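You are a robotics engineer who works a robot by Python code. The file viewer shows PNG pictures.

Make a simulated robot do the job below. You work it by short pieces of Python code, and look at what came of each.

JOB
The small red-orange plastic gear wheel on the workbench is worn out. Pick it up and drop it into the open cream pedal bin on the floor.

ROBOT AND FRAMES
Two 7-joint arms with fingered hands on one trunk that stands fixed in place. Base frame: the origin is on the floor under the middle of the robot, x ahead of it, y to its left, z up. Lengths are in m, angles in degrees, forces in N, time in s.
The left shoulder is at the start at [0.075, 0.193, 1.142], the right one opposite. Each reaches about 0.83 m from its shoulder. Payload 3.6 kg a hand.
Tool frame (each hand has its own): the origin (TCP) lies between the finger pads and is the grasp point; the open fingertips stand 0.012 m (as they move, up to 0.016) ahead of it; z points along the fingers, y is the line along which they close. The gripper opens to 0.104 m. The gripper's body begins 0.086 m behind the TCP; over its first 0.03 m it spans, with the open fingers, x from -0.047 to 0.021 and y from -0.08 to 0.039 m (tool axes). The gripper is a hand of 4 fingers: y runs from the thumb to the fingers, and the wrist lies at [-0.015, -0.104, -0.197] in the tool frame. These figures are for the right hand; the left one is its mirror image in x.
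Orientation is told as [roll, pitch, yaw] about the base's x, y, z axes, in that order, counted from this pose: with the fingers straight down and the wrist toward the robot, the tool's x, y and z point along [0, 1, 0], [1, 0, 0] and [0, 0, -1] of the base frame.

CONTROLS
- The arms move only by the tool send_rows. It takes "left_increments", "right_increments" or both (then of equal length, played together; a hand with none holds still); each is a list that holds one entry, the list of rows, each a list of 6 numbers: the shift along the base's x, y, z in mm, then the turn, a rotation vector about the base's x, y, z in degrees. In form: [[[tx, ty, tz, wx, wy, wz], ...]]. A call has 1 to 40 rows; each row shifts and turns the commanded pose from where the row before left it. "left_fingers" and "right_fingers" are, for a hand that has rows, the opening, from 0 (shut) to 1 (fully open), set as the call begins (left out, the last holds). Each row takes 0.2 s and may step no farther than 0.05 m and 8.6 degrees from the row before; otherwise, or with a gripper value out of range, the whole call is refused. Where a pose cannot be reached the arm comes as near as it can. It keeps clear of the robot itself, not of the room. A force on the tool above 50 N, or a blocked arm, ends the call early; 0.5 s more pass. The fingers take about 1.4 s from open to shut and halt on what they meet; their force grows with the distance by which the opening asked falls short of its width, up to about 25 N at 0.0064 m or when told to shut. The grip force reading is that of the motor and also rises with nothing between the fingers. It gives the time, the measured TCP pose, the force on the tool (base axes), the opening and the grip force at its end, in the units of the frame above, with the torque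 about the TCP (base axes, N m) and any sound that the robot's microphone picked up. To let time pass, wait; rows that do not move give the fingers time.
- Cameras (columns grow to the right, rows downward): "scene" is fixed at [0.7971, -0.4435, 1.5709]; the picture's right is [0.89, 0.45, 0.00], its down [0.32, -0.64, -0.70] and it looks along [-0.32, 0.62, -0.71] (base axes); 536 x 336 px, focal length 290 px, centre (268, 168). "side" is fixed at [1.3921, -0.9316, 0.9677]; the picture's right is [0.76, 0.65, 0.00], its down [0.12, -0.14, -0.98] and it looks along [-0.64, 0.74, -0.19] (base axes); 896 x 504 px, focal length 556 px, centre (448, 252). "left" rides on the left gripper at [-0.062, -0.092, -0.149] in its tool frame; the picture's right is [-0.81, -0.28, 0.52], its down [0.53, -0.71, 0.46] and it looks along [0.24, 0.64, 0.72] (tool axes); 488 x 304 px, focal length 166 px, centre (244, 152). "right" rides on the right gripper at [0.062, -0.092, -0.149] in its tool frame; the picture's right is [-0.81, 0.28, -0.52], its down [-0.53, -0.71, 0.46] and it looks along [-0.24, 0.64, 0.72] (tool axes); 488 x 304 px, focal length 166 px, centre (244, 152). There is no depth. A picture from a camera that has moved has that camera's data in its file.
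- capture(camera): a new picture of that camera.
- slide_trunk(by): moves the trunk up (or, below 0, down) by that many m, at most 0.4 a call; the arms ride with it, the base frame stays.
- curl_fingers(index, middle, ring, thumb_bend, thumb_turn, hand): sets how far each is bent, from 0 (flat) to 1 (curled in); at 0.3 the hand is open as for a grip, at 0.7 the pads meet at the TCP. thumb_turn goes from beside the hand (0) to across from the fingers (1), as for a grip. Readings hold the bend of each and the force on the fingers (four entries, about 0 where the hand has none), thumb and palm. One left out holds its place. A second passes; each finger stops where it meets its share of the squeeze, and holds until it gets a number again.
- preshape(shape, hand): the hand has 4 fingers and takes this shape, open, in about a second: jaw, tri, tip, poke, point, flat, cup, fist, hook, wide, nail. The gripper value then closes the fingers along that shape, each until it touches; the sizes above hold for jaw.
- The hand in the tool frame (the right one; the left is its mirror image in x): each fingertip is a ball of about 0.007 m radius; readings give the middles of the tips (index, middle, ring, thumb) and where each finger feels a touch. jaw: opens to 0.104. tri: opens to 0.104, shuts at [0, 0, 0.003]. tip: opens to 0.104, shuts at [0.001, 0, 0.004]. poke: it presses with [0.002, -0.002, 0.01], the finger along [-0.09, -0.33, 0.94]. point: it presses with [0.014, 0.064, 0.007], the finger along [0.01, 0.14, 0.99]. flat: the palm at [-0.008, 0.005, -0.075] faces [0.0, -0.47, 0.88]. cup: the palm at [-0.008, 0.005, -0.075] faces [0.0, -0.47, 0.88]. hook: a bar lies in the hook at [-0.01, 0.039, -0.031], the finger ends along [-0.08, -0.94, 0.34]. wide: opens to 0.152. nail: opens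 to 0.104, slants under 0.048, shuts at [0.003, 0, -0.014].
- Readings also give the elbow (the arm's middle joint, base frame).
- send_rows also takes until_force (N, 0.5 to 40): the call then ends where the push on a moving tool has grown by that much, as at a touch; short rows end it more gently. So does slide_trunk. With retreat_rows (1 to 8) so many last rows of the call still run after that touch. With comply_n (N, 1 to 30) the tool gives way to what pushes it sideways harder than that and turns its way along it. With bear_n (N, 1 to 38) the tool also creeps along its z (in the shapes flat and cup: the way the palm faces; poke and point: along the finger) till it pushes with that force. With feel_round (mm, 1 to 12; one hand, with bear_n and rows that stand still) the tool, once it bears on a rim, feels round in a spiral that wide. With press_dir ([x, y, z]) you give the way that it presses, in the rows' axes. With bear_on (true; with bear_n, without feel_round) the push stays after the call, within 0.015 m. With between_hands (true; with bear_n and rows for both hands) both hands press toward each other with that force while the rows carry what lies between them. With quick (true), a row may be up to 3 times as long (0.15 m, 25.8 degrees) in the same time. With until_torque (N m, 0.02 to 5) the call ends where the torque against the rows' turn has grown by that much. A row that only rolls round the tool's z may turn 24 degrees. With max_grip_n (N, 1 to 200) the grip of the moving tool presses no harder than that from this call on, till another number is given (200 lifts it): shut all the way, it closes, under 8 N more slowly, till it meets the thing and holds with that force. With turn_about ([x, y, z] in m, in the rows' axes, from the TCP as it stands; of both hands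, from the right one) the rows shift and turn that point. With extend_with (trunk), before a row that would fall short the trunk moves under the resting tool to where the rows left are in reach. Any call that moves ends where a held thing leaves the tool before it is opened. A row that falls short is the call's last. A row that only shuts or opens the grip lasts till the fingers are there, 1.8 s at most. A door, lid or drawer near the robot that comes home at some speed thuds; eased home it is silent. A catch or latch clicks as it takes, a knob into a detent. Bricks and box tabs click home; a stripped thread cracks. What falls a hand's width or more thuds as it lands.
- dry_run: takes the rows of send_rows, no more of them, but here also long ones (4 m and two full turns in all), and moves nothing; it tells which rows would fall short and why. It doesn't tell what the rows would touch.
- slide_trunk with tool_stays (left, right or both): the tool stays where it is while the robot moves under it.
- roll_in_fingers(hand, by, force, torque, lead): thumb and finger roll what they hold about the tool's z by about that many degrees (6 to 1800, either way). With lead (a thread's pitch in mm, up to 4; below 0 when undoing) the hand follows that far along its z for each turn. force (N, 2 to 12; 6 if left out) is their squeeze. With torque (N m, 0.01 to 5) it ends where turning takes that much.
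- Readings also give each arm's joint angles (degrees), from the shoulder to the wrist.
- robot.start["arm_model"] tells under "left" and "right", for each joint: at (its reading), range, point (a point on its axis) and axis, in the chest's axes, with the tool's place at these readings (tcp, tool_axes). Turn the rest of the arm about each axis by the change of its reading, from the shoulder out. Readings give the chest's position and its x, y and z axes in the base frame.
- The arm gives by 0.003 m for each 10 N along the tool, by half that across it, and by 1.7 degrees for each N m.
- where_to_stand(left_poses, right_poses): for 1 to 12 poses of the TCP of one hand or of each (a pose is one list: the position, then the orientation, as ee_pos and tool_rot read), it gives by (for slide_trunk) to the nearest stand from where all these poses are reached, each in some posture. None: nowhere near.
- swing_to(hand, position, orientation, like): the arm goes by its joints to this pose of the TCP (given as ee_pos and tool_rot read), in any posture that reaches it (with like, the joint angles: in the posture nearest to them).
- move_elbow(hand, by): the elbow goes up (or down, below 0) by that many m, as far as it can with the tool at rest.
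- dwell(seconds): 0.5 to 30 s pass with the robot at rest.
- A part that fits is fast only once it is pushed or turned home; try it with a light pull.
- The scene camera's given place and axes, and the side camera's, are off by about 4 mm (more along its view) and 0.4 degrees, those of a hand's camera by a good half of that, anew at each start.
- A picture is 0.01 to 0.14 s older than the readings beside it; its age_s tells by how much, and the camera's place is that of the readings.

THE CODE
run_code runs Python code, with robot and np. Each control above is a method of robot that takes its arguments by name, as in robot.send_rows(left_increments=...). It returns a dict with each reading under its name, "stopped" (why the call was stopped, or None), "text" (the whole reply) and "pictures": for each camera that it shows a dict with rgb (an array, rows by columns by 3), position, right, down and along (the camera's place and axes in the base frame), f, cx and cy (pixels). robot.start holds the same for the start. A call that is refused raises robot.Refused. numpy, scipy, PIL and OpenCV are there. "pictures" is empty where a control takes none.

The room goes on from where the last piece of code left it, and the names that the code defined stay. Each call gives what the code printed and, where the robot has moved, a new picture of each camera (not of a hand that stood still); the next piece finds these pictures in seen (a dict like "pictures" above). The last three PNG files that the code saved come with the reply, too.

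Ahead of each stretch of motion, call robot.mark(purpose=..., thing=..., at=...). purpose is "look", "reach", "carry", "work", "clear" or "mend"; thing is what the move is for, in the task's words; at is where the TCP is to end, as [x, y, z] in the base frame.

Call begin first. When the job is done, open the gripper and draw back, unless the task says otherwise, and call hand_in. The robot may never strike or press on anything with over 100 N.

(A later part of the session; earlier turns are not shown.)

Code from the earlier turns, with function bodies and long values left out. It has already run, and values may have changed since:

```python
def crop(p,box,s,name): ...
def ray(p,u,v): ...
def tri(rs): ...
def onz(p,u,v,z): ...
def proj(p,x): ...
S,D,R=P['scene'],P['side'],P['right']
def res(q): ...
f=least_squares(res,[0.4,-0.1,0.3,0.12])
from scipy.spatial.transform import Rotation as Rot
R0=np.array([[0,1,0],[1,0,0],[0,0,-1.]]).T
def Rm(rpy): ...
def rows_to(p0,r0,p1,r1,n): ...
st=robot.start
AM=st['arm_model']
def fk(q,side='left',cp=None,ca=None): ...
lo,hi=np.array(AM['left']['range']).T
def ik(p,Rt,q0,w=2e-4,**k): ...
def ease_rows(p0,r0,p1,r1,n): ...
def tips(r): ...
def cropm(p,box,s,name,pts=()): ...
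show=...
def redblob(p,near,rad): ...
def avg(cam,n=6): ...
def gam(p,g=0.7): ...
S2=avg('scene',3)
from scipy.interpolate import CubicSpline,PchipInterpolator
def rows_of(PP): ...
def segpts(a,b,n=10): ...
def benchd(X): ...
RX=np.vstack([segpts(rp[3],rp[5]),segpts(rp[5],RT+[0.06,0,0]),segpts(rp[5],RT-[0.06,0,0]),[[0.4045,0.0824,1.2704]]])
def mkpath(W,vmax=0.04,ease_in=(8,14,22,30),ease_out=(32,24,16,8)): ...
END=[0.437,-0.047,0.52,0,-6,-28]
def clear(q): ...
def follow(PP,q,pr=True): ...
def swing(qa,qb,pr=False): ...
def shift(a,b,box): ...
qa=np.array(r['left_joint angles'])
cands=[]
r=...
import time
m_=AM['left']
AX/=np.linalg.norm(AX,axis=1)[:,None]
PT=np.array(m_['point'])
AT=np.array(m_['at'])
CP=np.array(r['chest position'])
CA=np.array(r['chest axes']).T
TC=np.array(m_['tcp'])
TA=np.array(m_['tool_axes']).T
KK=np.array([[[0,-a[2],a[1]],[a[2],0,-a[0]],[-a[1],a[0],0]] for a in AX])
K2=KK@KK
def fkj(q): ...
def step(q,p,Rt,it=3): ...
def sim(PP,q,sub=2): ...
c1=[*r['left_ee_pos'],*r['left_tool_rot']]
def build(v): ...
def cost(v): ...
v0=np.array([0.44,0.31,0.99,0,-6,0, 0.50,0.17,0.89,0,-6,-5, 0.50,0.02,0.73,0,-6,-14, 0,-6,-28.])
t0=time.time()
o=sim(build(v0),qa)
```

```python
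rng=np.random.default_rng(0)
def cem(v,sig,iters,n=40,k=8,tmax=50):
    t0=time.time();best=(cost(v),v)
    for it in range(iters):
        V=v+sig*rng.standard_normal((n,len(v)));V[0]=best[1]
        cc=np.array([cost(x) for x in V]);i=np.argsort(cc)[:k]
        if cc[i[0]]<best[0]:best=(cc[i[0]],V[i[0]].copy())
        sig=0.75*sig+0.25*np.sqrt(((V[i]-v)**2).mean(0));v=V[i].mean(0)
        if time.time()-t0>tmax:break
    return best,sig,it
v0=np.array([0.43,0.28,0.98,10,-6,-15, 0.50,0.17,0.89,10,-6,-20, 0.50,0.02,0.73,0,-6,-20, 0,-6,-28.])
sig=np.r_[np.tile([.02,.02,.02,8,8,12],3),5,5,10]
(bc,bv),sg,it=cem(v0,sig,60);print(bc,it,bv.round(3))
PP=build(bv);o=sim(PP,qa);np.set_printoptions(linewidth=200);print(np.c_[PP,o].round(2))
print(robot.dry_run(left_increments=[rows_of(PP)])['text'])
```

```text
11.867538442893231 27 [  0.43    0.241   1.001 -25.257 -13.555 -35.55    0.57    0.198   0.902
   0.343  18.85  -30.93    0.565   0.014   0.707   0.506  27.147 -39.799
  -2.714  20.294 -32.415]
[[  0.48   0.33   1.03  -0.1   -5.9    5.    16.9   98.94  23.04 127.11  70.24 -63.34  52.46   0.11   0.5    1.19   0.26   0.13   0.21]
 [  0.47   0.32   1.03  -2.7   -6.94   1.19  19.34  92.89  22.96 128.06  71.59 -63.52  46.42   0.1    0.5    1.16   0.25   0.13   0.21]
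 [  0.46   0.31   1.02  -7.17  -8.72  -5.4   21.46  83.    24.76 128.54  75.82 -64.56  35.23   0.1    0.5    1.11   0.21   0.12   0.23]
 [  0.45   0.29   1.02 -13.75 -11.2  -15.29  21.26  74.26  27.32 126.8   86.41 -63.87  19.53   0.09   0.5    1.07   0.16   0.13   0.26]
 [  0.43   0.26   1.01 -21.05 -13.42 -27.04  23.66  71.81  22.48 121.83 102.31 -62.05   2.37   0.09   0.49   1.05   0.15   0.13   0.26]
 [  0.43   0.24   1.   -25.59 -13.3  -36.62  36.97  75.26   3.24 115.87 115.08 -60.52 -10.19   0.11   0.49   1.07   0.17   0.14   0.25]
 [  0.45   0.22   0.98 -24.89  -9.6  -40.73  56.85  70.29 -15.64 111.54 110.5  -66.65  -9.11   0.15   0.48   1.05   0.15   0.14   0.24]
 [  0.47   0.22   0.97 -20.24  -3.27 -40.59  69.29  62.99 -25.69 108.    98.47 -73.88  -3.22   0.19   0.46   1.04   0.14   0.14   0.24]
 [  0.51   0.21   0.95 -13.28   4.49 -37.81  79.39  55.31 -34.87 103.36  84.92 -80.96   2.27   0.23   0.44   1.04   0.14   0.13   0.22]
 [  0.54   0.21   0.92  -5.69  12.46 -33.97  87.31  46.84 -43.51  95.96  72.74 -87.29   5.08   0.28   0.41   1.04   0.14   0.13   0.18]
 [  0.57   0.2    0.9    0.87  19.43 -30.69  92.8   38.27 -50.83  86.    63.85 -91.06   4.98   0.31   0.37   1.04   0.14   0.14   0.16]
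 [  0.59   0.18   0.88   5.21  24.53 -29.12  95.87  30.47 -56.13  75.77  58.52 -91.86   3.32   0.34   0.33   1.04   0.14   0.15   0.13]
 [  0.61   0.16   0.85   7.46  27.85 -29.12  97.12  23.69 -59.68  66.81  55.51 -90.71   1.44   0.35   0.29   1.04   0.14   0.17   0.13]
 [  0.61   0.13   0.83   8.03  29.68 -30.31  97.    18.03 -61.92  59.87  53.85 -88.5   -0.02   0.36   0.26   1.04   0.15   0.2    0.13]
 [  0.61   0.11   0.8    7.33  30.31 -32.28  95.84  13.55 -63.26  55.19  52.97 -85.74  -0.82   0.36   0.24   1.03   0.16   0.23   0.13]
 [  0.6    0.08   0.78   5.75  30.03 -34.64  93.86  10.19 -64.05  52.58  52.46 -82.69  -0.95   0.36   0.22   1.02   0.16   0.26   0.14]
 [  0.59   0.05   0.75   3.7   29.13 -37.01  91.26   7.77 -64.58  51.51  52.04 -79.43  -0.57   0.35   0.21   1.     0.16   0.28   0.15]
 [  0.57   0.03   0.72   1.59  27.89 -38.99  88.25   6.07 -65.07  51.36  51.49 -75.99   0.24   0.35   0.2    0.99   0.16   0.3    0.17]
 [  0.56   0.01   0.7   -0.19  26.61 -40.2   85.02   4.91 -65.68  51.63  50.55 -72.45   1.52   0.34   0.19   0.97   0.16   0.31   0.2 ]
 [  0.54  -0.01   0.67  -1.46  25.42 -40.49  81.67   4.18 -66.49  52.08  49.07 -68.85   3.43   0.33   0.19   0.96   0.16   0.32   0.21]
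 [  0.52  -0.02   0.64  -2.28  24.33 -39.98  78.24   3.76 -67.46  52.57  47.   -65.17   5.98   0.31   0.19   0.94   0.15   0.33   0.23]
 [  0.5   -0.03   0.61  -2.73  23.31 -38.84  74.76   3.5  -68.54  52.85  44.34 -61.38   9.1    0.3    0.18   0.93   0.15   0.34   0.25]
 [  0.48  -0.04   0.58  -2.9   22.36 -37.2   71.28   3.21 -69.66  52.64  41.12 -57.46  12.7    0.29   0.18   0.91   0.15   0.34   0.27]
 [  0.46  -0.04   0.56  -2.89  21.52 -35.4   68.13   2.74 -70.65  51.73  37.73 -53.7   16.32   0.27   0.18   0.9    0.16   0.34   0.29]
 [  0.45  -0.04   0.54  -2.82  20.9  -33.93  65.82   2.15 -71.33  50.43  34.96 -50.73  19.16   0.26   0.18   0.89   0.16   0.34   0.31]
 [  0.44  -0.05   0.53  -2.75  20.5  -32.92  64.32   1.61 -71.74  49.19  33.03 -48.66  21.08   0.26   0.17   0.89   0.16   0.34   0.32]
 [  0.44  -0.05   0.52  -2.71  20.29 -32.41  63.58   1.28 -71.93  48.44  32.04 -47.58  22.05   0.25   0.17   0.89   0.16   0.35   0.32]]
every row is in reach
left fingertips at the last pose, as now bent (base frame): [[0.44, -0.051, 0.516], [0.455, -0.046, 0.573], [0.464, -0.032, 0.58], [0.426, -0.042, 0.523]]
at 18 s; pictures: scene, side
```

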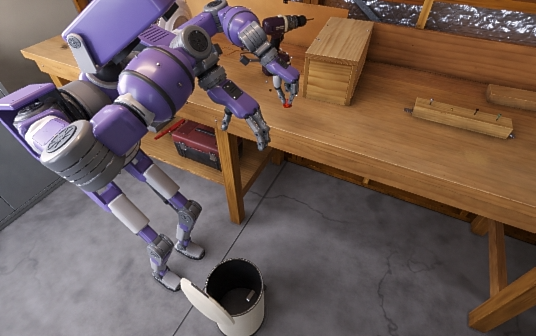

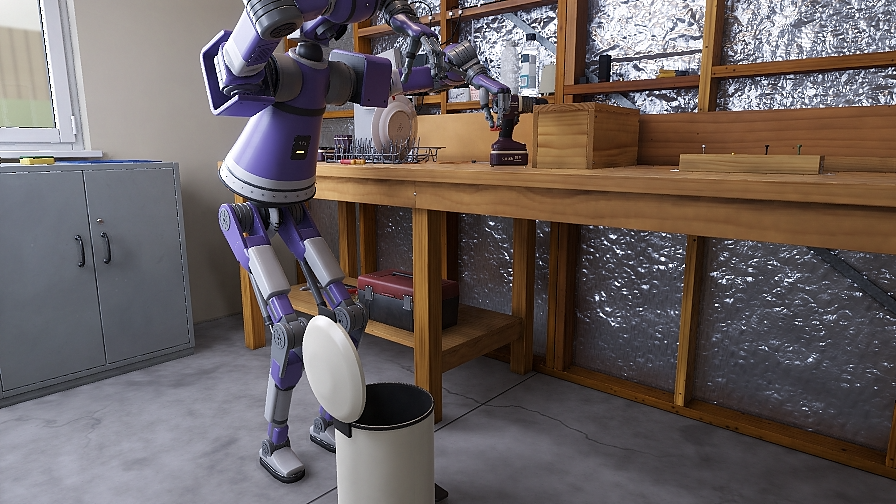

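```python
def null_move(q,dz):
    x0,R_,pts,J=fkj(q);z1=pts[3][2]+dz;prev=None
    for _ in range(400):
        x,Rr,pts,J=fkj(q)
        if (pts[3][2]-z1)*np.sign(dz)>=0:break
        n=np.linalg.svd(J)[2][-1]
        if prev is None:
            if (fkj(q+n)[2][3][2]-pts[3][2])*dz<0:n=-n
        elif n@prev<0:n=-n
        prev=n;q=step(q+n*0.7,x0,R_,2)[0]
    return q
qa0=np.array(r['left_joint angles'])
def build(v):
    return mkpath([c1,v[0:6],v[6:12],[*END[:3],*v[12:15]]],vmax=0.035)
res={}
for dz in (-0.13,0):
    qa=null_move(qa0,dz) if dz else qa0;print(qa.round(0),fkj(qa)[2][3])
    v0=np.array([0.52,0.20,0.92,0,5,-15, 0.54,0.03,0.74,0,15,-25, 0,15,-28.]) if dz else np.array([0.45,0.22,0.98,-20,-6,-35, 0.57,0.05,0.76,0,22,-35, 0,20,-32.])
    sig=np.r_[np.tile([.02,.02,.02,8,8,12],2),5,5,10]
    (bc,bv),sg,it=cem(v0,sig,60,tmax=28);print(dz,bc,it,bv.round(3));res[dz]=(bv,qa)
    PP=build(bv);o=sim(PP,qa);print(np.c_[PP,o][::2].round(2))
```

```text
[-120.  111.  176.  128.   61.  -91.   40.] [0.1537 0.4834 1.0601]
-0.13 72.46699363799108 12 [  0.588   0.192   0.894  -4.961  31.736 -41.828   0.576   0.033   0.696   5.312  22.845 -20.087  -0.034  12.607 -40.814]
[[   0.48    0.33    1.03   -0.1    -5.9     5.   -119.63  110.85  175.19  127.1    60.41  -90.7    39.73    0.16    0.48    1.06    0.16    0.13    0.21]
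 [   0.49    0.32    1.02   -0.97   -1.29   -1.2  -112.59  115.26  168.68  121.     63.56  -92.36   32.28    0.18    0.47    1.05    0.15    0.12    0.21]
 [   0.52    0.29    0.99   -2.89    9.27  -15.3   -99.98  126.36  156.66  105.33   67.35  -98.25   16.34    0.24    0.44    1.04    0.14    0.1     0.21]
 [   0.55    0.25    0.95   -4.78   21.67  -31.2   -88.85  140.5   143.97   83.88   66.16 -103.96   -0.83    0.31    0.38    1.04    0.14    0.1     0.2 ]
 [   0.58    0.2     0.91   -5.19   30.29  -40.74  -82.97  153.1   134.65   65.02   61.62 -103.62  -12.16    0.35    0.32    1.05    0.15    0.13    0.15]
 [   0.6     0.16    0.86   -3.56   33.55  -41.34  -82.2   162.72  129.54   52.7    56.81  -97.94  -14.3     0.36    0.26    1.04    0.16    0.18    0.13]
 [   0.6     0.11    0.81   -0.46   32.15  -35.05  -85.72  168.25  127.07   49.48   51.81  -90.04   -7.16    0.36    0.23    1.02    0.16    0.22    0.14]
 [   0.6     0.07    0.75    2.87   28.03  -26.5   -91.86  170.85  124.61   52.88   44.94  -82.25    5.66    0.35    0.22    0.99    0.15    0.26    0.16]
 [   0.58    0.04    0.7     5.21   23.18  -20.32  -98.72  172.56  121.3    57.21   36.37  -75.37   18.44    0.33    0.21    0.96    0.14    0.3     0.2 ]
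 [   0.55    0.01    0.65    5.57   19.22  -20.25 -105.49  173.49  117.84   60.18   29.15  -68.54   25.61    0.3     0.2     0.93    0.14    0.32    0.24]
 [   0.51   -0.02    0.6     4.21   16.27  -25.62 -111.91  173.46  114.5    61.58   24.78  -60.18   26.67    0.28    0.2     0.9     0.13    0.33    0.28]
 [   0.47   -0.03    0.55    1.9    14.04  -33.95 -117.12  173.47  111.23   60.1    23.9   -50.2    22.7     0.25    0.2     0.89    0.13    0.33    0.32]
 [   0.44   -0.05    0.53    0.3    12.84  -39.65 -119.55  174.08  109.06   57.15   25.37  -43.43   18.13    0.24    0.2     0.88    0.14    0.33    0.34]]
[ 17.  98.  23. 128.  70. -64.  52.] [0.1118 0.4991 1.1911]
0 18.408821117471692 10 [  0.445   0.237   0.956 -27.51   -8.243 -27.34    0.55    0.105   0.769   2.026  37.64  -61.556  -2.52   15.969 -36.817]
[[  0.48   0.33   1.03  -0.1   -5.9    5.    16.9   98.94  23.04 127.11  70.24 -63.34  52.46   0.11   0.5    1.19   0.26   0.13   0.21]
 [  0.47   0.31   1.02  -6.2   -7.24  -0.9   19.21  88.52  22.84 128.2   72.69 -62.12  43.05   0.1    0.5    1.14   0.24   0.12   0.22]
 [  0.45   0.27   0.99 -19.17  -9.4  -14.53  18.57  75.95  21.63 124.79  88.33 -56.24  19.68   0.09   0.5    1.07   0.17   0.11   0.26]
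 [  0.45   0.23   0.94 -28.62  -6.77 -31.14  47.48  72.39 -14.51 113.57 106.35 -57.73  -2.16   0.14   0.48   1.05   0.15   0.11   0.27]
 [  0.47   0.19   0.9  -25.82   4.05 -44.57  69.34  54.06 -32.63 101.28  94.36 -78.09  -4.53   0.22   0.44   1.01   0.11   0.12   0.23]
 [  0.51   0.15   0.85 -15.41  18.86 -54.38  83.27  38.03 -48.53  87.87  78.09 -89.44  -9.26   0.29   0.37   1.     0.1    0.16   0.18]
 [  0.54   0.12   0.8   -3.04  32.71 -60.24  90.24  23.   -62.35  72.65  63.27 -91.53 -16.66   0.34   0.29   1.01   0.11   0.21   0.14]
 [  0.56   0.09   0.74   5.82  40.81 -61.82  91.03  10.6  -71.33  57.72  53.88 -86.99 -21.32   0.35   0.22   1.     0.15   0.25   0.16]
 [  0.55   0.06   0.69   9.08  41.63 -59.45  87.89   2.42 -74.74  46.68  49.26 -79.68 -20.03   0.34   0.18   0.98   0.18   0.28   0.19]
 [  0.52   0.02   0.63   8.    36.84 -54.06  82.28  -0.44 -74.81  43.41  46.48 -71.27 -12.34   0.32   0.16   0.96   0.18   0.31   0.22]
 [  0.49  -0.01   0.58   3.96  28.22 -46.61  74.14   1.61 -73.88  48.22  42.21 -60.94   0.92   0.3    0.17   0.92   0.16   0.34   0.26]
 [  0.45  -0.04   0.54  -0.48  19.77 -39.82  65.99   3.88 -73.08  52.48  35.17 -49.68  13.77   0.26   0.19   0.89   0.15   0.34   0.31]
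 [  0.44  -0.05   0.52  -2.52  15.97 -36.82  62.13   4.24 -72.51  53.01  30.52 -43.93  19.69   0.25   0.19   0.88   0.15   0.34   0.33]]
at 18 s; pictures: none, as the robot has not moved
```

```python
qa=qa0
cropm(gam(S2),(140,0,300,110),7,'a.png',[[0.09,0.49,0.902],[0.09,0.56,0.902],[0.0,0.6,0.902],[0.2,0.6,0.902]])
cropm(gam(st['pictures']['side']),(310,40,540,190),5,'b.png',[[0.09,0.49,0.902],[0.09,0.49,1.05]])
Rp=avg('right',3);cropm(gam(Rp),(0,0,244,304),3,'c.png')
```

```text
at 18 s; pictures: a.png, b.png, c.png
```

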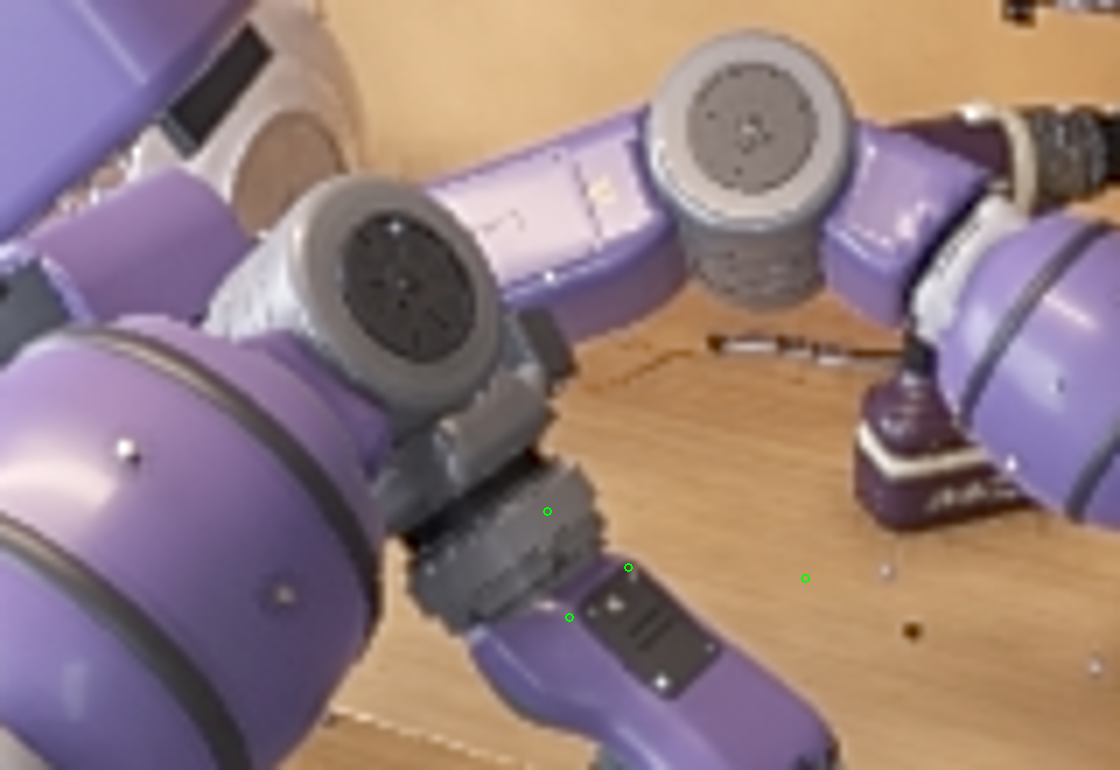

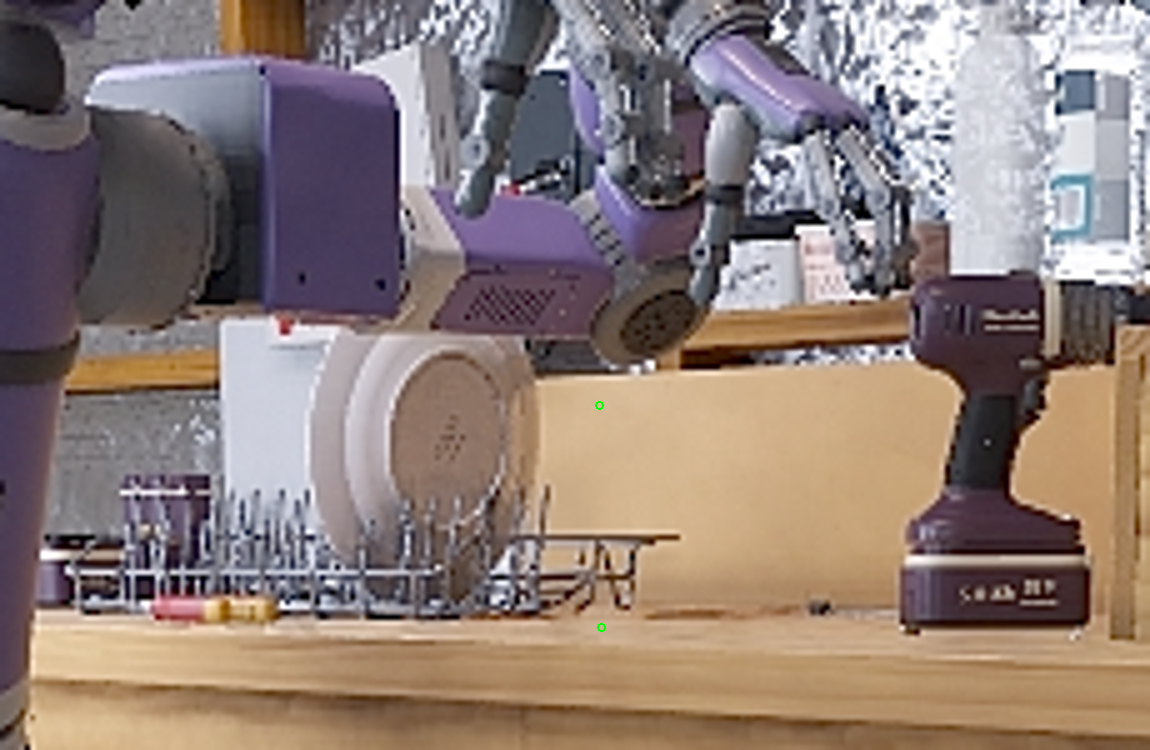

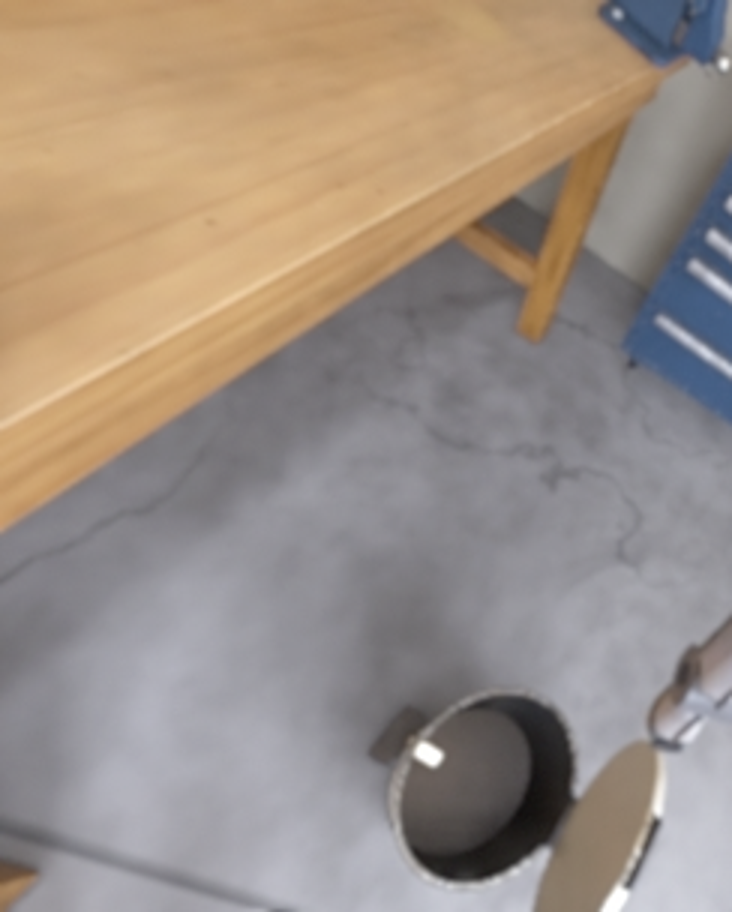

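```python
print('plate',tri([ray(S2,140+290/7,172/7),ray(D,310+447/5,40+432/5)]))
bv1=np.array([0.43,0.241,1.001,-25.257,-13.555,-35.55,0.57,0.198,0.902,0.343,18.85,-30.93,0.565,0.014,0.707,0.506,27.147,-39.799,-2.714,20.294,-32.415])
def mk2(W,vmax=0.036,wmax=7.5):
    W=np.array(W,float)
    dist=np.r_[0,np.cumsum(np.linalg.norm(np.diff(W[:,:3],axis=0),axis=1))]
    cs=CubicSpline(dist,W,bc_type='natural');F=cs(np.linspace(0,dist[-1],200))
    Rr=Rot.from_euler('xyz',F[:,3:],degrees=True);dw=np.degrees((Rr[1:]*Rr[:-1].inv()).magnitude())
    ds=np.maximum(np.linalg.norm(np.diff(F[:,:3],axis=0),axis=1)/vmax,dw/wmax);S_=np.r_[0,np.cumsum(ds)]
    n=int(np.ceil(S_[-1]-2.6));stp=np.r_[.35,.75,np.ones(n),.75,.5,.25];stp*=S_[-1]/stp.sum()
    s=np.r_[0,np.cumsum(stp)]
    return np.array([np.interp(s,S_,F[:,k]) for k in range(6)]).T
def build(v): return mk2([c1,v[0:6],v[6:12],v[12:18],[*END[:3],*v[18:21]]])
def cost(v):
    PP=build(v);o=sim(PP,qa);q=o[:,:7]
    c=200*max(0,0.135-o[:,10].min())+200*max(0,0.07-o[:,11].min())+200*max(0,0.135-o[:,12].min())
    c+=0.5*(np.maximum(0,lo+6-q.min(0))+np.maximum(0,q.max(0)-hi+6)).sum()
    c+=0.2*max(0,np.abs(np.diff(q,axis=0)).max()-14)
    c+=14*np.linalg.norm(np.diff(PP[:,:3],axis=0),axis=1).sum()+0.02*np.linalg.norm(np.diff(PP[:,3:],axis=0),axis=1).sum()
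    return c
print(cost(bv1))
sig=np.r_[np.tile([.012,.012,.012,5,5,7],3),4,4,7]
(bc,bv),sg,it=cem(bv1,sig,80,tmax=55);print(bc,it,bv.round(3).tolist())
PP=build(bv);o=sim(PP,qa);print(np.c_[PP,o].round(2))
print(robot.dry_run(left_increments=[rows_of(PP)])['text'])
for k in range(6):
    q_=null_move(qa,rng.choice([-1,1])*rng.uniform(0.003,0.012))+rng.normal(0,1.5,7)
    print(sim(PP,q_)[:,10:].min(0))
```

```text
plate (array([-0.2684,  0.702 ,  1.0464]), [0.003730520715301913, 0.0037305207153018266])
17.445442272334006
13.44453428351653 26 [0.443, 0.281, 1.012, -25.821, -12.767, -34.285, 0.556, 0.208, 0.891, -4.781, 23.322, -31.922, 0.559, 0.05, 0.73, -10.713, 31.776, -33.093, -6.125, 31.302, -34.809]
[[  0.48   0.33   1.03  -0.1   -5.9    5.    16.9   98.94  23.04 127.11  70.24 -63.34  52.46   0.11   0.5    1.19   0.26   0.13   0.21]
 [  0.47   0.33   1.03  -1.49  -6.35   2.96  18.21  95.83  22.94 127.18  71.21 -63.2   48.81   0.11   0.5    1.18   0.26   0.13   0.21]
 [  0.47   0.32   1.03  -4.45  -7.29  -1.38  20.36  89.32  23.46 126.83  74.09 -63.45  40.63   0.1    0.5    1.15   0.24   0.13   0.22]
 [  0.46   0.32   1.02  -8.35  -8.52  -7.14  21.37  82.36  25.3  125.42  79.59 -63.72  29.9    0.09   0.5    1.11   0.21   0.12   0.24]
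 [  0.46   0.31   1.02 -12.21  -9.69 -12.88  21.56  78.11  26.46 123.04  86.78 -63.29  19.77   0.09   0.5    1.09   0.18   0.12   0.26]
 [  0.45   0.3    1.02 -16.01 -10.78 -18.6   22.34  76.    25.68 119.88  95.1  -62.79  10.05   0.09   0.5    1.08   0.17   0.12   0.27]
 [  0.45   0.29   1.02 -19.74 -11.74 -24.34  24.44  75.61  22.35 116.07 104.09 -62.66   0.62   0.09   0.5    1.07   0.17   0.12   0.29]
 [  0.45   0.29   1.02 -23.37 -12.47 -30.14  29.04  76.8   15.24 111.75 113.56 -62.9   -8.64   0.1    0.5    1.08   0.18   0.12   0.29]
 [  0.44   0.28   1.01 -26.81 -12.79 -36.07  40.55  77.94   0.92 106.98 122.02 -64.77 -16.96   0.11   0.5    1.08   0.18   0.12   0.28]
 [  0.44   0.27   1.   -29.77 -12.04 -42.28  54.7   72.03 -11.09 101.66 122.18 -73.29 -19.62   0.14   0.49   1.06   0.16   0.12   0.27]
 [  0.46   0.25   0.98 -30.11  -7.69 -47.62  66.67  64.12 -20.53  96.41 115.9  -81.89 -18.42   0.18   0.47   1.04   0.14   0.12   0.27]
 [  0.47   0.24   0.97 -26.29  -1.37 -47.37  73.83  59.61 -27.26  95.   106.36 -84.33 -14.16   0.21   0.45   1.04   0.14   0.11   0.27]
 [  0.49   0.24   0.95 -21.82   4.2  -45.    78.64  56.3  -32.43  94.57  97.47 -85.45  -9.47   0.23   0.44   1.04   0.14   0.11   0.26]
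 [  0.51   0.23   0.93 -17.17   9.5  -41.86  82.81  52.73 -37.39  93.59  88.91 -86.99  -4.87   0.25   0.43   1.04   0.14   0.11   0.24]
 [  0.53   0.22   0.92 -12.39  14.75 -38.25  86.66  48.48 -42.42  91.32  80.78 -89.11  -0.76   0.27   0.41   1.04   0.14   0.11   0.21]
 [  0.55   0.21   0.9   -7.55  20.1  -34.3   90.27  43.24 -47.61  87.06  73.27 -91.52   2.5    0.29   0.39   1.04   0.14   0.12   0.19]
 [  0.56   0.2    0.88  -2.86  25.76 -30.21  93.57  36.39 -53.04  79.61  66.57 -93.57   4.55   0.32   0.36   1.04   0.14   0.13   0.16]
 [  0.58   0.18   0.86  -0.02  30.45 -27.34  95.62  28.84 -57.36  69.92  62.2  -93.87   5.02   0.34   0.32   1.04   0.14   0.15   0.14]
 [  0.59   0.16   0.83   0.2   33.09 -26.47  96.03  22.52 -59.66  61.48  60.27 -92.37   4.77   0.35   0.29   1.04   0.14   0.18   0.14]
 [  0.59   0.13   0.81  -1.51  34.03 -27.13  95.16  17.83 -60.53  55.64  59.74 -89.88   4.58   0.36   0.26   1.03   0.14   0.2    0.15]
 [  0.58   0.1    0.78  -4.3   33.83 -28.73  93.36  14.59 -60.61  52.37  59.88 -86.92   4.62   0.36   0.25   1.02   0.15   0.22   0.16]
 [  0.57   0.08   0.76  -7.45  32.98 -30.77  90.94  12.32 -60.42  50.84  60.22 -83.72   4.71   0.35   0.23   1.     0.14   0.24   0.17]
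 [  0.56   0.05   0.73 -10.32  31.93 -32.8   88.19  10.51 -60.34  50.04  60.41 -80.37   4.69   0.35   0.22   0.99   0.14   0.25   0.19]
 [  0.55   0.03   0.71 -12.29  31.09 -34.39  85.39   8.74 -60.7   49.2   60.08 -76.95   4.62   0.34   0.21   0.98   0.14   0.26   0.2 ]
 [  0.53   0.01   0.68 -13.21  30.56 -35.44  82.64   6.92 -61.55  48.07  59.13 -73.48   4.69   0.33   0.2    0.96   0.14   0.28   0.22]
 [  0.52  -0.     0.65 -13.2   30.31 -36.    79.99   4.98 -62.82  46.55  57.6  -69.95   4.97   0.32   0.19   0.95   0.15   0.29   0.23]
 [  0.5   -0.01   0.62 -12.42  30.29 -36.16  77.47   2.81 -64.44  44.35  55.58 -66.32   5.45   0.31   0.18   0.94   0.16   0.31   0.24]
 [  0.48  -0.02   0.59 -11.04  30.45 -36.    75.14   0.18 -66.25  41.01  53.27 -62.48   5.96   0.3    0.17   0.93   0.17   0.32   0.26]
 [  0.46  -0.03   0.56  -9.24  30.74 -35.61  73.05  -3.3  -68.09  35.72  50.96 -58.19   6.09   0.29   0.15   0.92   0.19   0.34   0.27]
 [  0.45  -0.04   0.54  -7.72  31.01 -35.23  71.79  -7.03 -69.25  29.25  49.6  -54.26   5.3    0.29   0.13   0.92   0.2    0.35   0.27]
 [  0.44  -0.04   0.53  -6.66  31.2  -34.95  71.36 -10.96 -69.56  21.77  49.4  -50.63   3.24   0.28   0.11   0.92   0.22   0.36   0.27]
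 [  0.44  -0.05   0.52  -6.12  31.3  -34.81  71.98 -15.36 -68.7   12.67  50.6  -47.09  -0.75   0.28   0.09   0.93   0.23   0.36   0.26]]
every row is in reach
left fingertips at the last pose, as now bent (base frame): [[0.438, -0.051, 0.515], [0.464, -0.05, 0.569], [0.474, -0.036, 0.575], [0.426, -0.042, 0.525]]
[0.1228 0.1102 0.1392]
[0.1295 0.1103 0.1392]
[0.1897 0.1102 0.1306]
[0.1328 0.1103 0.1392]
[0.1922 0.1102 0.1304]
[0.1932 0.1102 0.1307]
at 18 s; pictures: scene, side
```

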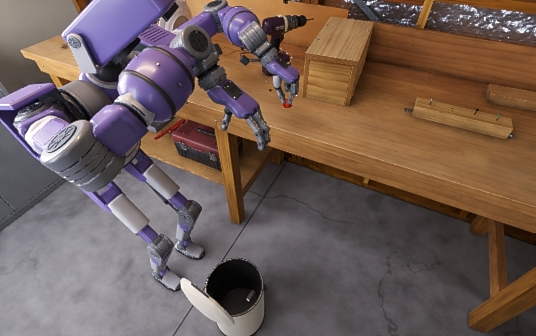

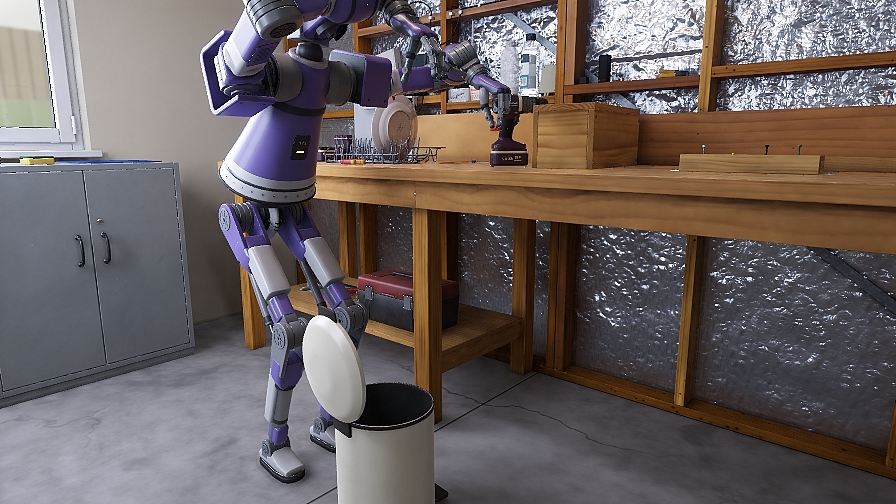

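```python
P1=np.vstack([PP[:12],PP[11]+0.7*(PP[12]-PP[11]),PP[12]])
rows=rows_of(P1);print(np.linalg.norm(np.array(rows)[:,3:],axis=1).round(1))
d=robot.dry_run(left_increments=[rows]);print(d['text'])
if 'every row is in reach' in d['text']:
    robot.mark(purpose='carry',thing='red-orange gear wheel',at=P1[-1,:3].round(3).tolist())
    r=robot.send_rows(left_increments=[rows]);show(r);print('model',o[12].round(3))
```

```text
[2.6 5.6 7.5 7.5 7.5 7.5 7.5 7.5 7.5 6.9 7.4 5.3 2.2]
every row is in reach
left fingertips at the last pose, as now bent (base frame): [[0.495, 0.229, 0.947], [0.511, 0.255, 0.998], [0.522, 0.27, 0.999], [0.482, 0.242, 0.949]]
stopped None
t 20.7
left_ee_pos [0.4933, 0.2362, 0.9506]
left_tool_rot [-21.5, 4.3, -45.0]
left_wrist_force [-0.5, -0.3, 0.4]
left_wrist_torque [0.01, -0.03, 0.02]
left_finger_gap 0.0005
left_grip_force 3.0
left_shape tip
left_bend [0.67, 0.99, 1.0, 0.68, 1.0]
left_finger forces [2.7, 0.1, 0.0, 0.0, 2.9, 0.0]
left_fingertips [[-0.0007, 0.0078, 0.0052], [0.0095, -0.0027, -0.057], [0.0251, -0.0053, -0.0636], [-0.0008, -0.01, 0.0033]]
left_touch [[0.0011, 0.002, 0.0041], None, None, [0.0006, -0.0038, 0.0034]]
left_joint angles [77.6, 55.9, -30.9, 95.5, 96.7, -86.1, -8.9]
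left_elbow [0.2278, 0.4435, 1.038]
left joints allow a turn about the tool's z of [70.0, -190.0]
chest position [0.0561, -0.0006, 1.1525]
model [ 78.635  56.298 -32.434  94.574  97.465 -85.454  -9.472   0.229   0.443   1.038   0.136   0.11    0.26 ]
at 21 s; pictures: scene, left, side
```

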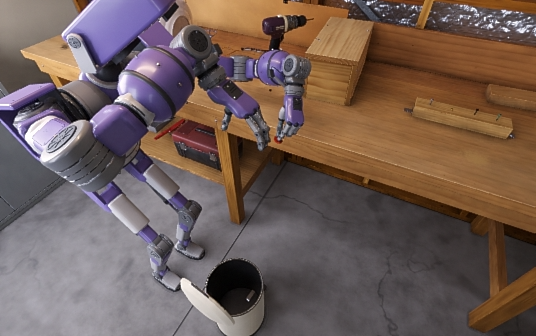

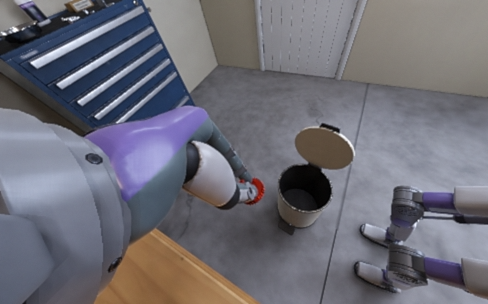

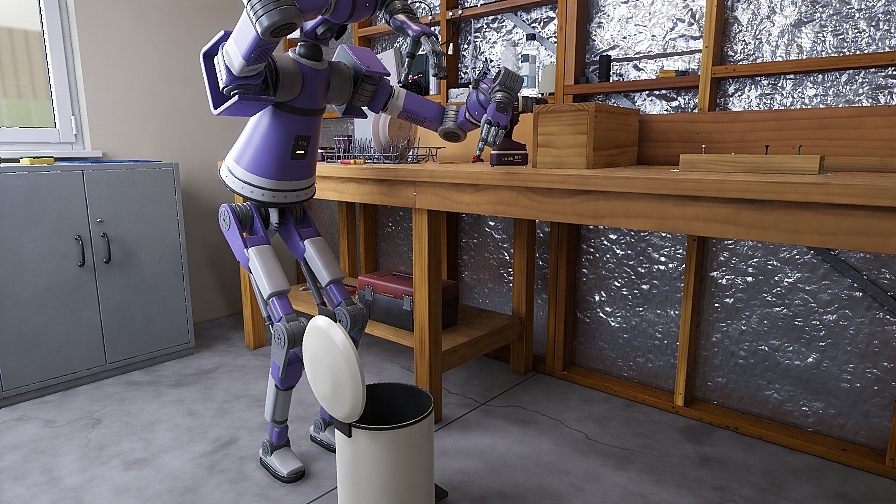

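```python
L=seen['left'];bc_=f.x
ring=[[bc_[0]+bc_[3]*np.cos(a),bc_[1]+bc_[3]*np.sin(a),bc_[2]] for a in np.linspace(0,2*np.pi,16,endpoint=False)]
cropm(gam(L),(225,115,365,240),7,'a.png',ring)
qa=np.array(r['left_joint angles']);c1=[*r['left_ee_pos'],*r['left_tool_rot']]
END=[0.439,-0.052,0.50]
def build(v): return mk2([c1,v[0:6],v[6:12],[*END[:3],*v[12:15]]],vmax=0.04)
def cost(v):
    PP=build(v);o=sim(PP,qa);q=o[:,:7]
    c=200*max(0,0.125-o[:,10].min())+200*max(0,0.07-o[:,11].min())+200*max(0,0.135-o[:,12].min())
    c+=0.5*(np.maximum(0,lo+6-q.min(0))+np.maximum(0,q.max(0)-hi+6)).sum()+0.2*max(0,25-q[:,3].min())
    c+=14*np.linalg.norm(np.diff(PP[:,:3],axis=0),axis=1).sum()+0.02*np.linalg.norm(np.diff(PP[:,3:],axis=0),axis=1).sum()
    c+=0.3*max(0,np.hypot(v[12],v[13])-8)
    return c
v0=np.array([0.57,0.17,0.86,-3,26,-32, 0.55,0.02,0.70,-3,22,-35, 0,7,-35.])
sig=np.r_[np.tile([.012,.012,.012,5,5,7],2),3,3,7]
(bc,bv),sg,it=cem(v0,sig,80,tmax=40);print(bc,it,bv.round(3).tolist())
PP=build(bv);o=sim(PP,qa);print(np.c_[PP,o].round(2))
print(robot.dry_run(left_increments=[rows_of(PP)])['text'])
```

```text
9.213202151810775 25 [0.547, 0.156, 0.859, -18.798, 25.095, -51.368, 0.532, 0.023, 0.689, -11.598, 27.268, -48.581, -3.671, 6.752, -48.91]
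[[  0.49   0.24   0.95 -21.5    4.3  -45.    78.13  55.64 -31.05  94.67  96.52 -86.48  -9.29   0.23   0.44   1.04   0.13   0.11   0.26]
 [  0.5    0.23   0.94 -21.26   6.74 -45.82  80.4   52.84 -33.64  92.52  94.07 -88.28  -8.94   0.24   0.43   1.03   0.13   0.11   0.25]
 [  0.51   0.21   0.92 -20.73  11.94 -47.55  84.6   46.86 -38.88  87.2   89.21 -91.52  -8.87   0.27   0.41   1.03   0.13   0.12   0.23]
 [  0.53   0.19   0.89 -19.96  18.42 -49.61  88.86  39.06 -45.08  79.09  83.55 -94.27  -9.79   0.3    0.37   1.03   0.13   0.13   0.2 ]
 [  0.54   0.16   0.87 -19.07  23.86 -51.1   91.62  31.68 -50.24  70.68  78.77 -95.03 -11.21   0.33   0.34   1.03   0.13   0.15   0.17]
 [  0.55   0.14   0.84 -18.02  27.7  -51.75  92.76  25.16 -54.2   63.28  74.89 -93.85 -12.24   0.34   0.3    1.02   0.13   0.18   0.15]
 [  0.56   0.11   0.81 -16.82  29.9  -51.64  92.51  19.77 -57.06  57.64  71.75 -91.2  -12.48   0.35   0.28   1.02   0.13   0.2    0.15]
 [  0.55   0.09   0.78 -15.53  30.69 -51.03  91.16  15.54 -59.14  53.9   69.07 -87.56 -11.93   0.35   0.25   1.01   0.13   0.22   0.17]
 [  0.55   0.06   0.75 -14.16  30.31 -50.15  88.93  12.45 -60.77  52.05  66.56 -83.19 -10.69   0.35   0.23   0.99   0.14   0.24   0.18]
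 [  0.54   0.04   0.72 -12.76  28.96 -49.22  85.98  10.4  -62.19  51.83  63.95 -78.21  -8.99   0.34   0.22   0.98   0.14   0.26   0.2 ]
 [  0.53   0.02   0.68 -11.33  26.82 -48.47  82.45   9.2  -63.57  52.71  61.07 -72.66  -7.17   0.33   0.22   0.96   0.13   0.27   0.22]
 [  0.52   0.     0.65  -9.91  24.02 -48.04  78.52   8.62 -64.99  54.03  57.86 -66.5   -5.57   0.32   0.21   0.94   0.13   0.29   0.24]
 [  0.5   -0.01   0.62  -8.5   20.69 -47.92  74.31   8.36 -66.43  55.15  54.29 -59.68  -4.32   0.3    0.21   0.93   0.13   0.3    0.26]
 [  0.48  -0.03   0.58  -7.1   16.98 -48.04  69.98   8.08 -67.81  55.39  50.45 -52.11  -3.51   0.28   0.21   0.91   0.13   0.3    0.29]
 [  0.47  -0.04   0.55  -5.72  12.99 -48.32  65.65   7.4  -69.04  54.07  46.55 -43.71  -3.29   0.26   0.21   0.89   0.13   0.31   0.32]
 [  0.45  -0.04   0.53  -4.7    9.89 -48.6   62.51   6.38 -69.79  51.61  43.87 -36.75  -3.7    0.25   0.2    0.88   0.14   0.31   0.34]
 [  0.44  -0.05   0.51  -4.01   7.8  -48.81  60.53   5.33 -70.22  49.03  42.45 -31.71  -4.41   0.24   0.19   0.88   0.14   0.31   0.34]
 [  0.44  -0.05   0.5   -3.67   6.75 -48.91  59.6    4.65 -70.43  47.38  41.96 -29.04  -4.97   0.24   0.19   0.88   0.14   0.31   0.34]]
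every row is in reach
left fingertips at the last pose, as now bent (base frame): [[0.441, -0.058, 0.494], [0.449, -0.047, 0.556], [0.461, -0.035, 0.562], [0.431, -0.045, 0.498]]
at 21 s; pictures: scene, side, a.png
```

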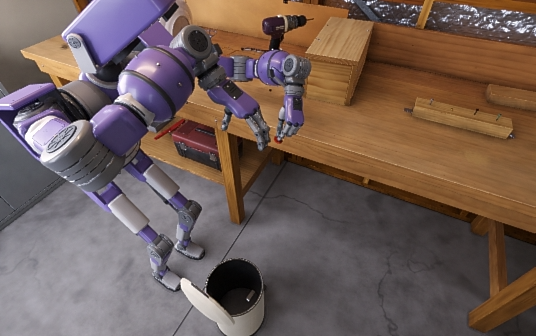

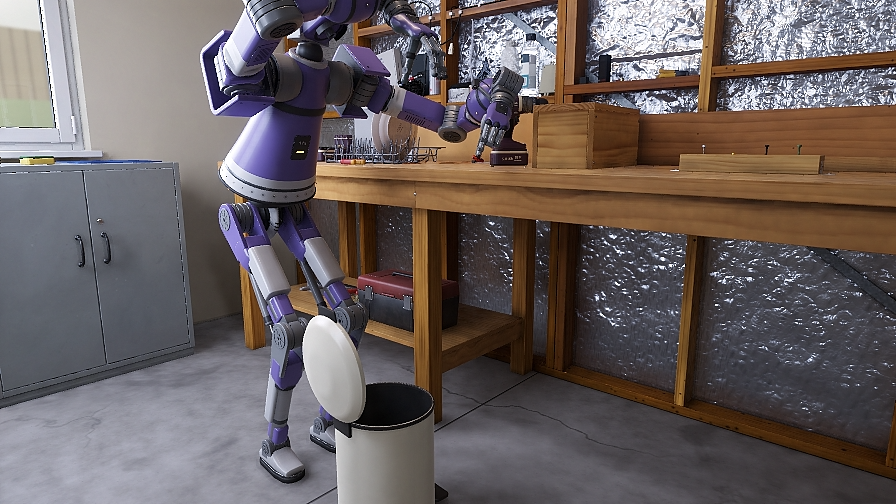

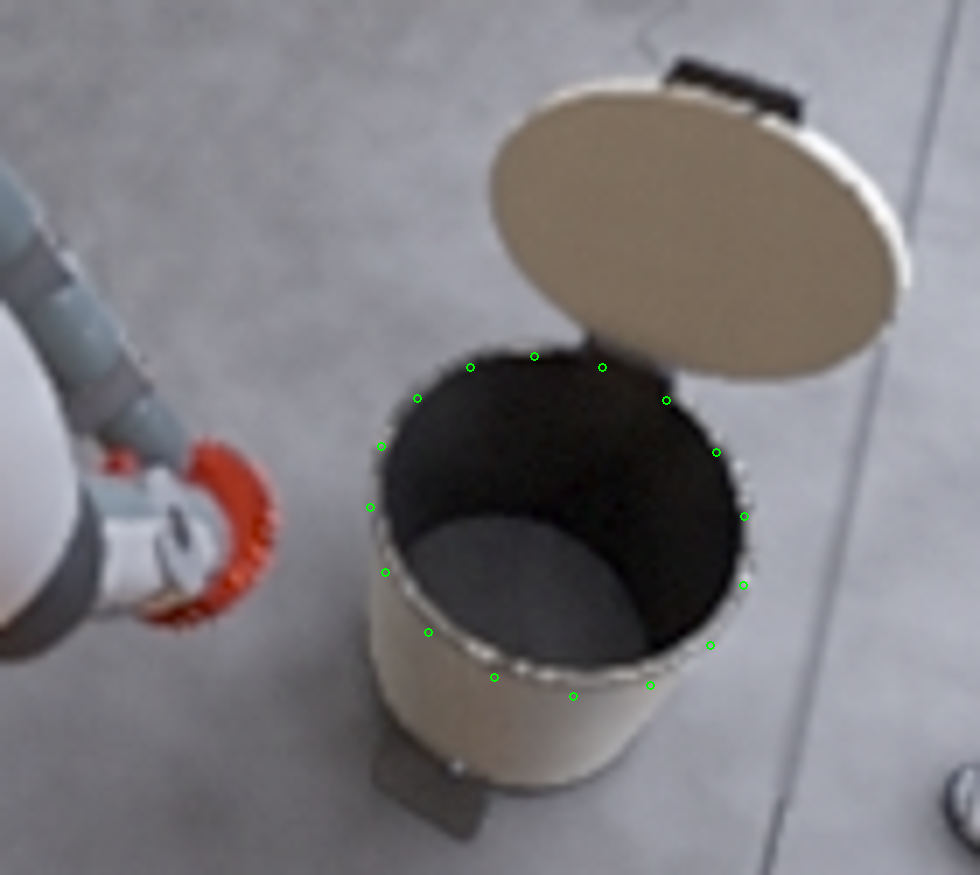

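```python
rows=rows_of(PP)
robot.mark(purpose='carry',thing='red-orange gear wheel',at=END)
r=robot.send_rows(left_increments=[rows]);show(r)
L=avg('left',2);cropm(gam(L),(120,40,440,304),3,'a.png',[[*r['left_ee_pos'][:2],z] for z in (0.343,0.2,0.02)])
```

```text
stopped None
t 24.6
left_ee_pos [0.4374, -0.0527, 0.5001]
left_tool_rot [-3.9, 6.5, -49.3]
left_wrist_force [1.1, -0.1, -0.3]
left_wrist_torque [0.01, -0.01, 0.0]
left_finger_gap 0.0004
left_grip_force 3.1
left_shape tip
left_bend [0.68, 0.98, 1.0, 0.69, 1.0]
left_finger forces [2.5, 0.0, 0.1, 0.0, 2.5, 0.0]
left_fingertips [[-0.0013, 0.0074, 0.0039], [0.0085, -0.0035, -0.0539], [0.0258, -0.0047, -0.0616], [-0.0008, -0.01, 0.0033]]
left_touch [[0.0015, 0.0016, 0.0037], None, None, [0.0003, -0.005, 0.004]]
left_joint angles [59.4, 5.2, -70.6, 48.7, 41.6, -29.2, -4.4]
left_elbow [0.2347, 0.1947, 0.8743]
left joints allow a turn about the tool's z of [0.0, -70.0]
chest position [0.0571, -0.0003, 1.1513]
at 25 s; pictures: scene, left, side, a.png
```

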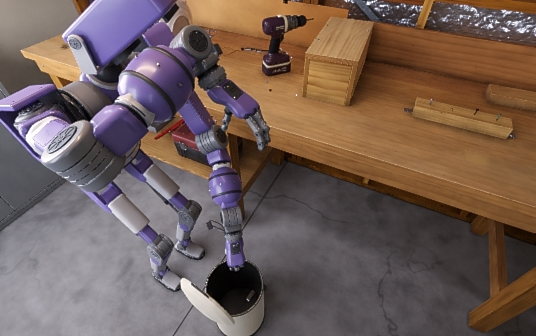

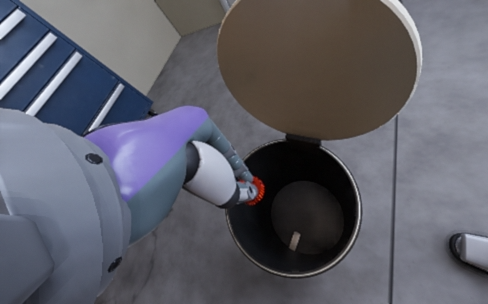

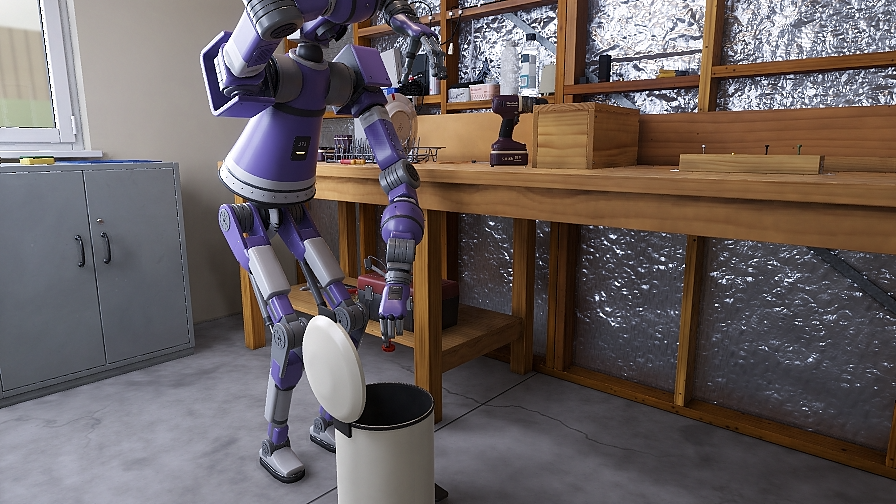

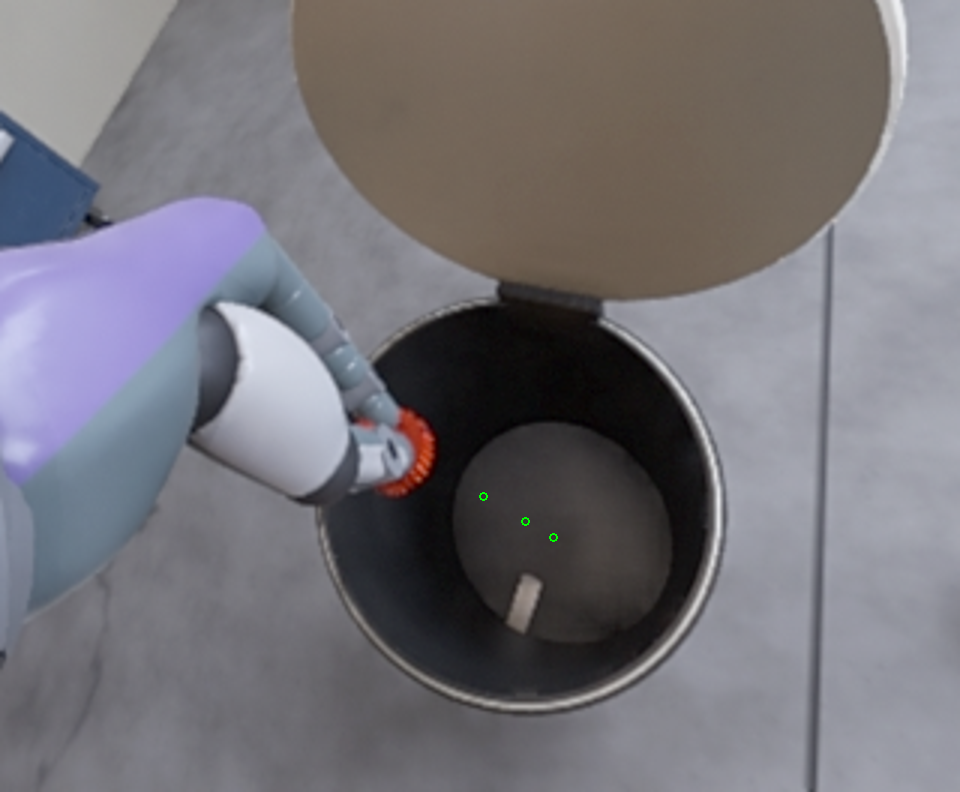

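```python
robot.mark(purpose='clear',thing='red-orange gear wheel',at=END)
r=robot.send_rows(left_increments=[[[0,0,0,0,0,0]]],left_fingers=1.0);print(r['text'])
L=avg('left',2);cropm(gam(L),(220,130,370,290),6,'a.png')
```

```text
t: 29.7
left_ee_pos: [0.438, -0.0524, 0.4995]
left_tool_rot: [-3.8, 6.5, -49.1]
left_wrist_force: [-0.1, 0.0, 0.9]
left_mean force: [-0.04, 0.07, -0.01]
left_wrist_torque: [0.0, -0.03, 0.03]
left_finger_gap: 0.0964
left_grip_force: 0.0
left_shape: tip
left_bend: [0.31, 0.93, 0.95, 0.35, 0.98]
left_finger forces: [0.1, 0.0, 0.0, 0.0, 0.0, 0.1]
left_fingertips: [[-0.0003, 0.0563, 0.0034], [0.0078, -0.0033, -0.0468], [0.0254, -0.0072, -0.0559], [-0.0004, -0.0588, 0.0002]]
left_joint angles: [59.5, 5.0, -70.6, 48.3, 41.8, -29.0, -4.6]
left_elbow: [0.2347, 0.1947, 0.8743]
right_ee_pos: [0.4951, 0.0198, 1.1199]
right_tool_rot: [0.0, -0.1, 0.0]
right_wrist_force: [0.1, -0.5, 0.4]
right_mean force: [-0.02, -0.02, -0.17]
right_wrist_torque: [-0.04, 0.04, -0.01]
right_finger_gap: 0.1035
right_grip_force: 0.1
right_shape: jaw
right_bend: [0.3, 0.3, 0.3, 0.3, 0.97]
right_finger forces: [0.0, 0.0, 0.0, 0.1, 0.1, 0.0]
right_fingertips: [[0.0054, 0.0582, 0.0026], [-0.0108, 0.0594, 0.0048], [-0.0282, 0.059, -0.0002], [-0.0005, -0.0585, 0.0018]]
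right_joint angles: [136.5, 19.6, -75.3, 104.8, -107.2, 101.8, -99.0]
right_elbow: [0.3654, -0.2715, 1.2347]
left joints allow a turn about the tool's z of: [0.0, -70.0]
trunk travel left (down, up): [-0.375, 0.161]
chest position: [0.0572, -0.0003, 1.1513]
chest axes: [[0.8651, 0.0, -0.5016], [0.0, 1.0, 0.0], [0.5016, 0.0, 0.8651]]
heard: thud, thud
at 30 s; pictures: scene, left, side, a.png
```

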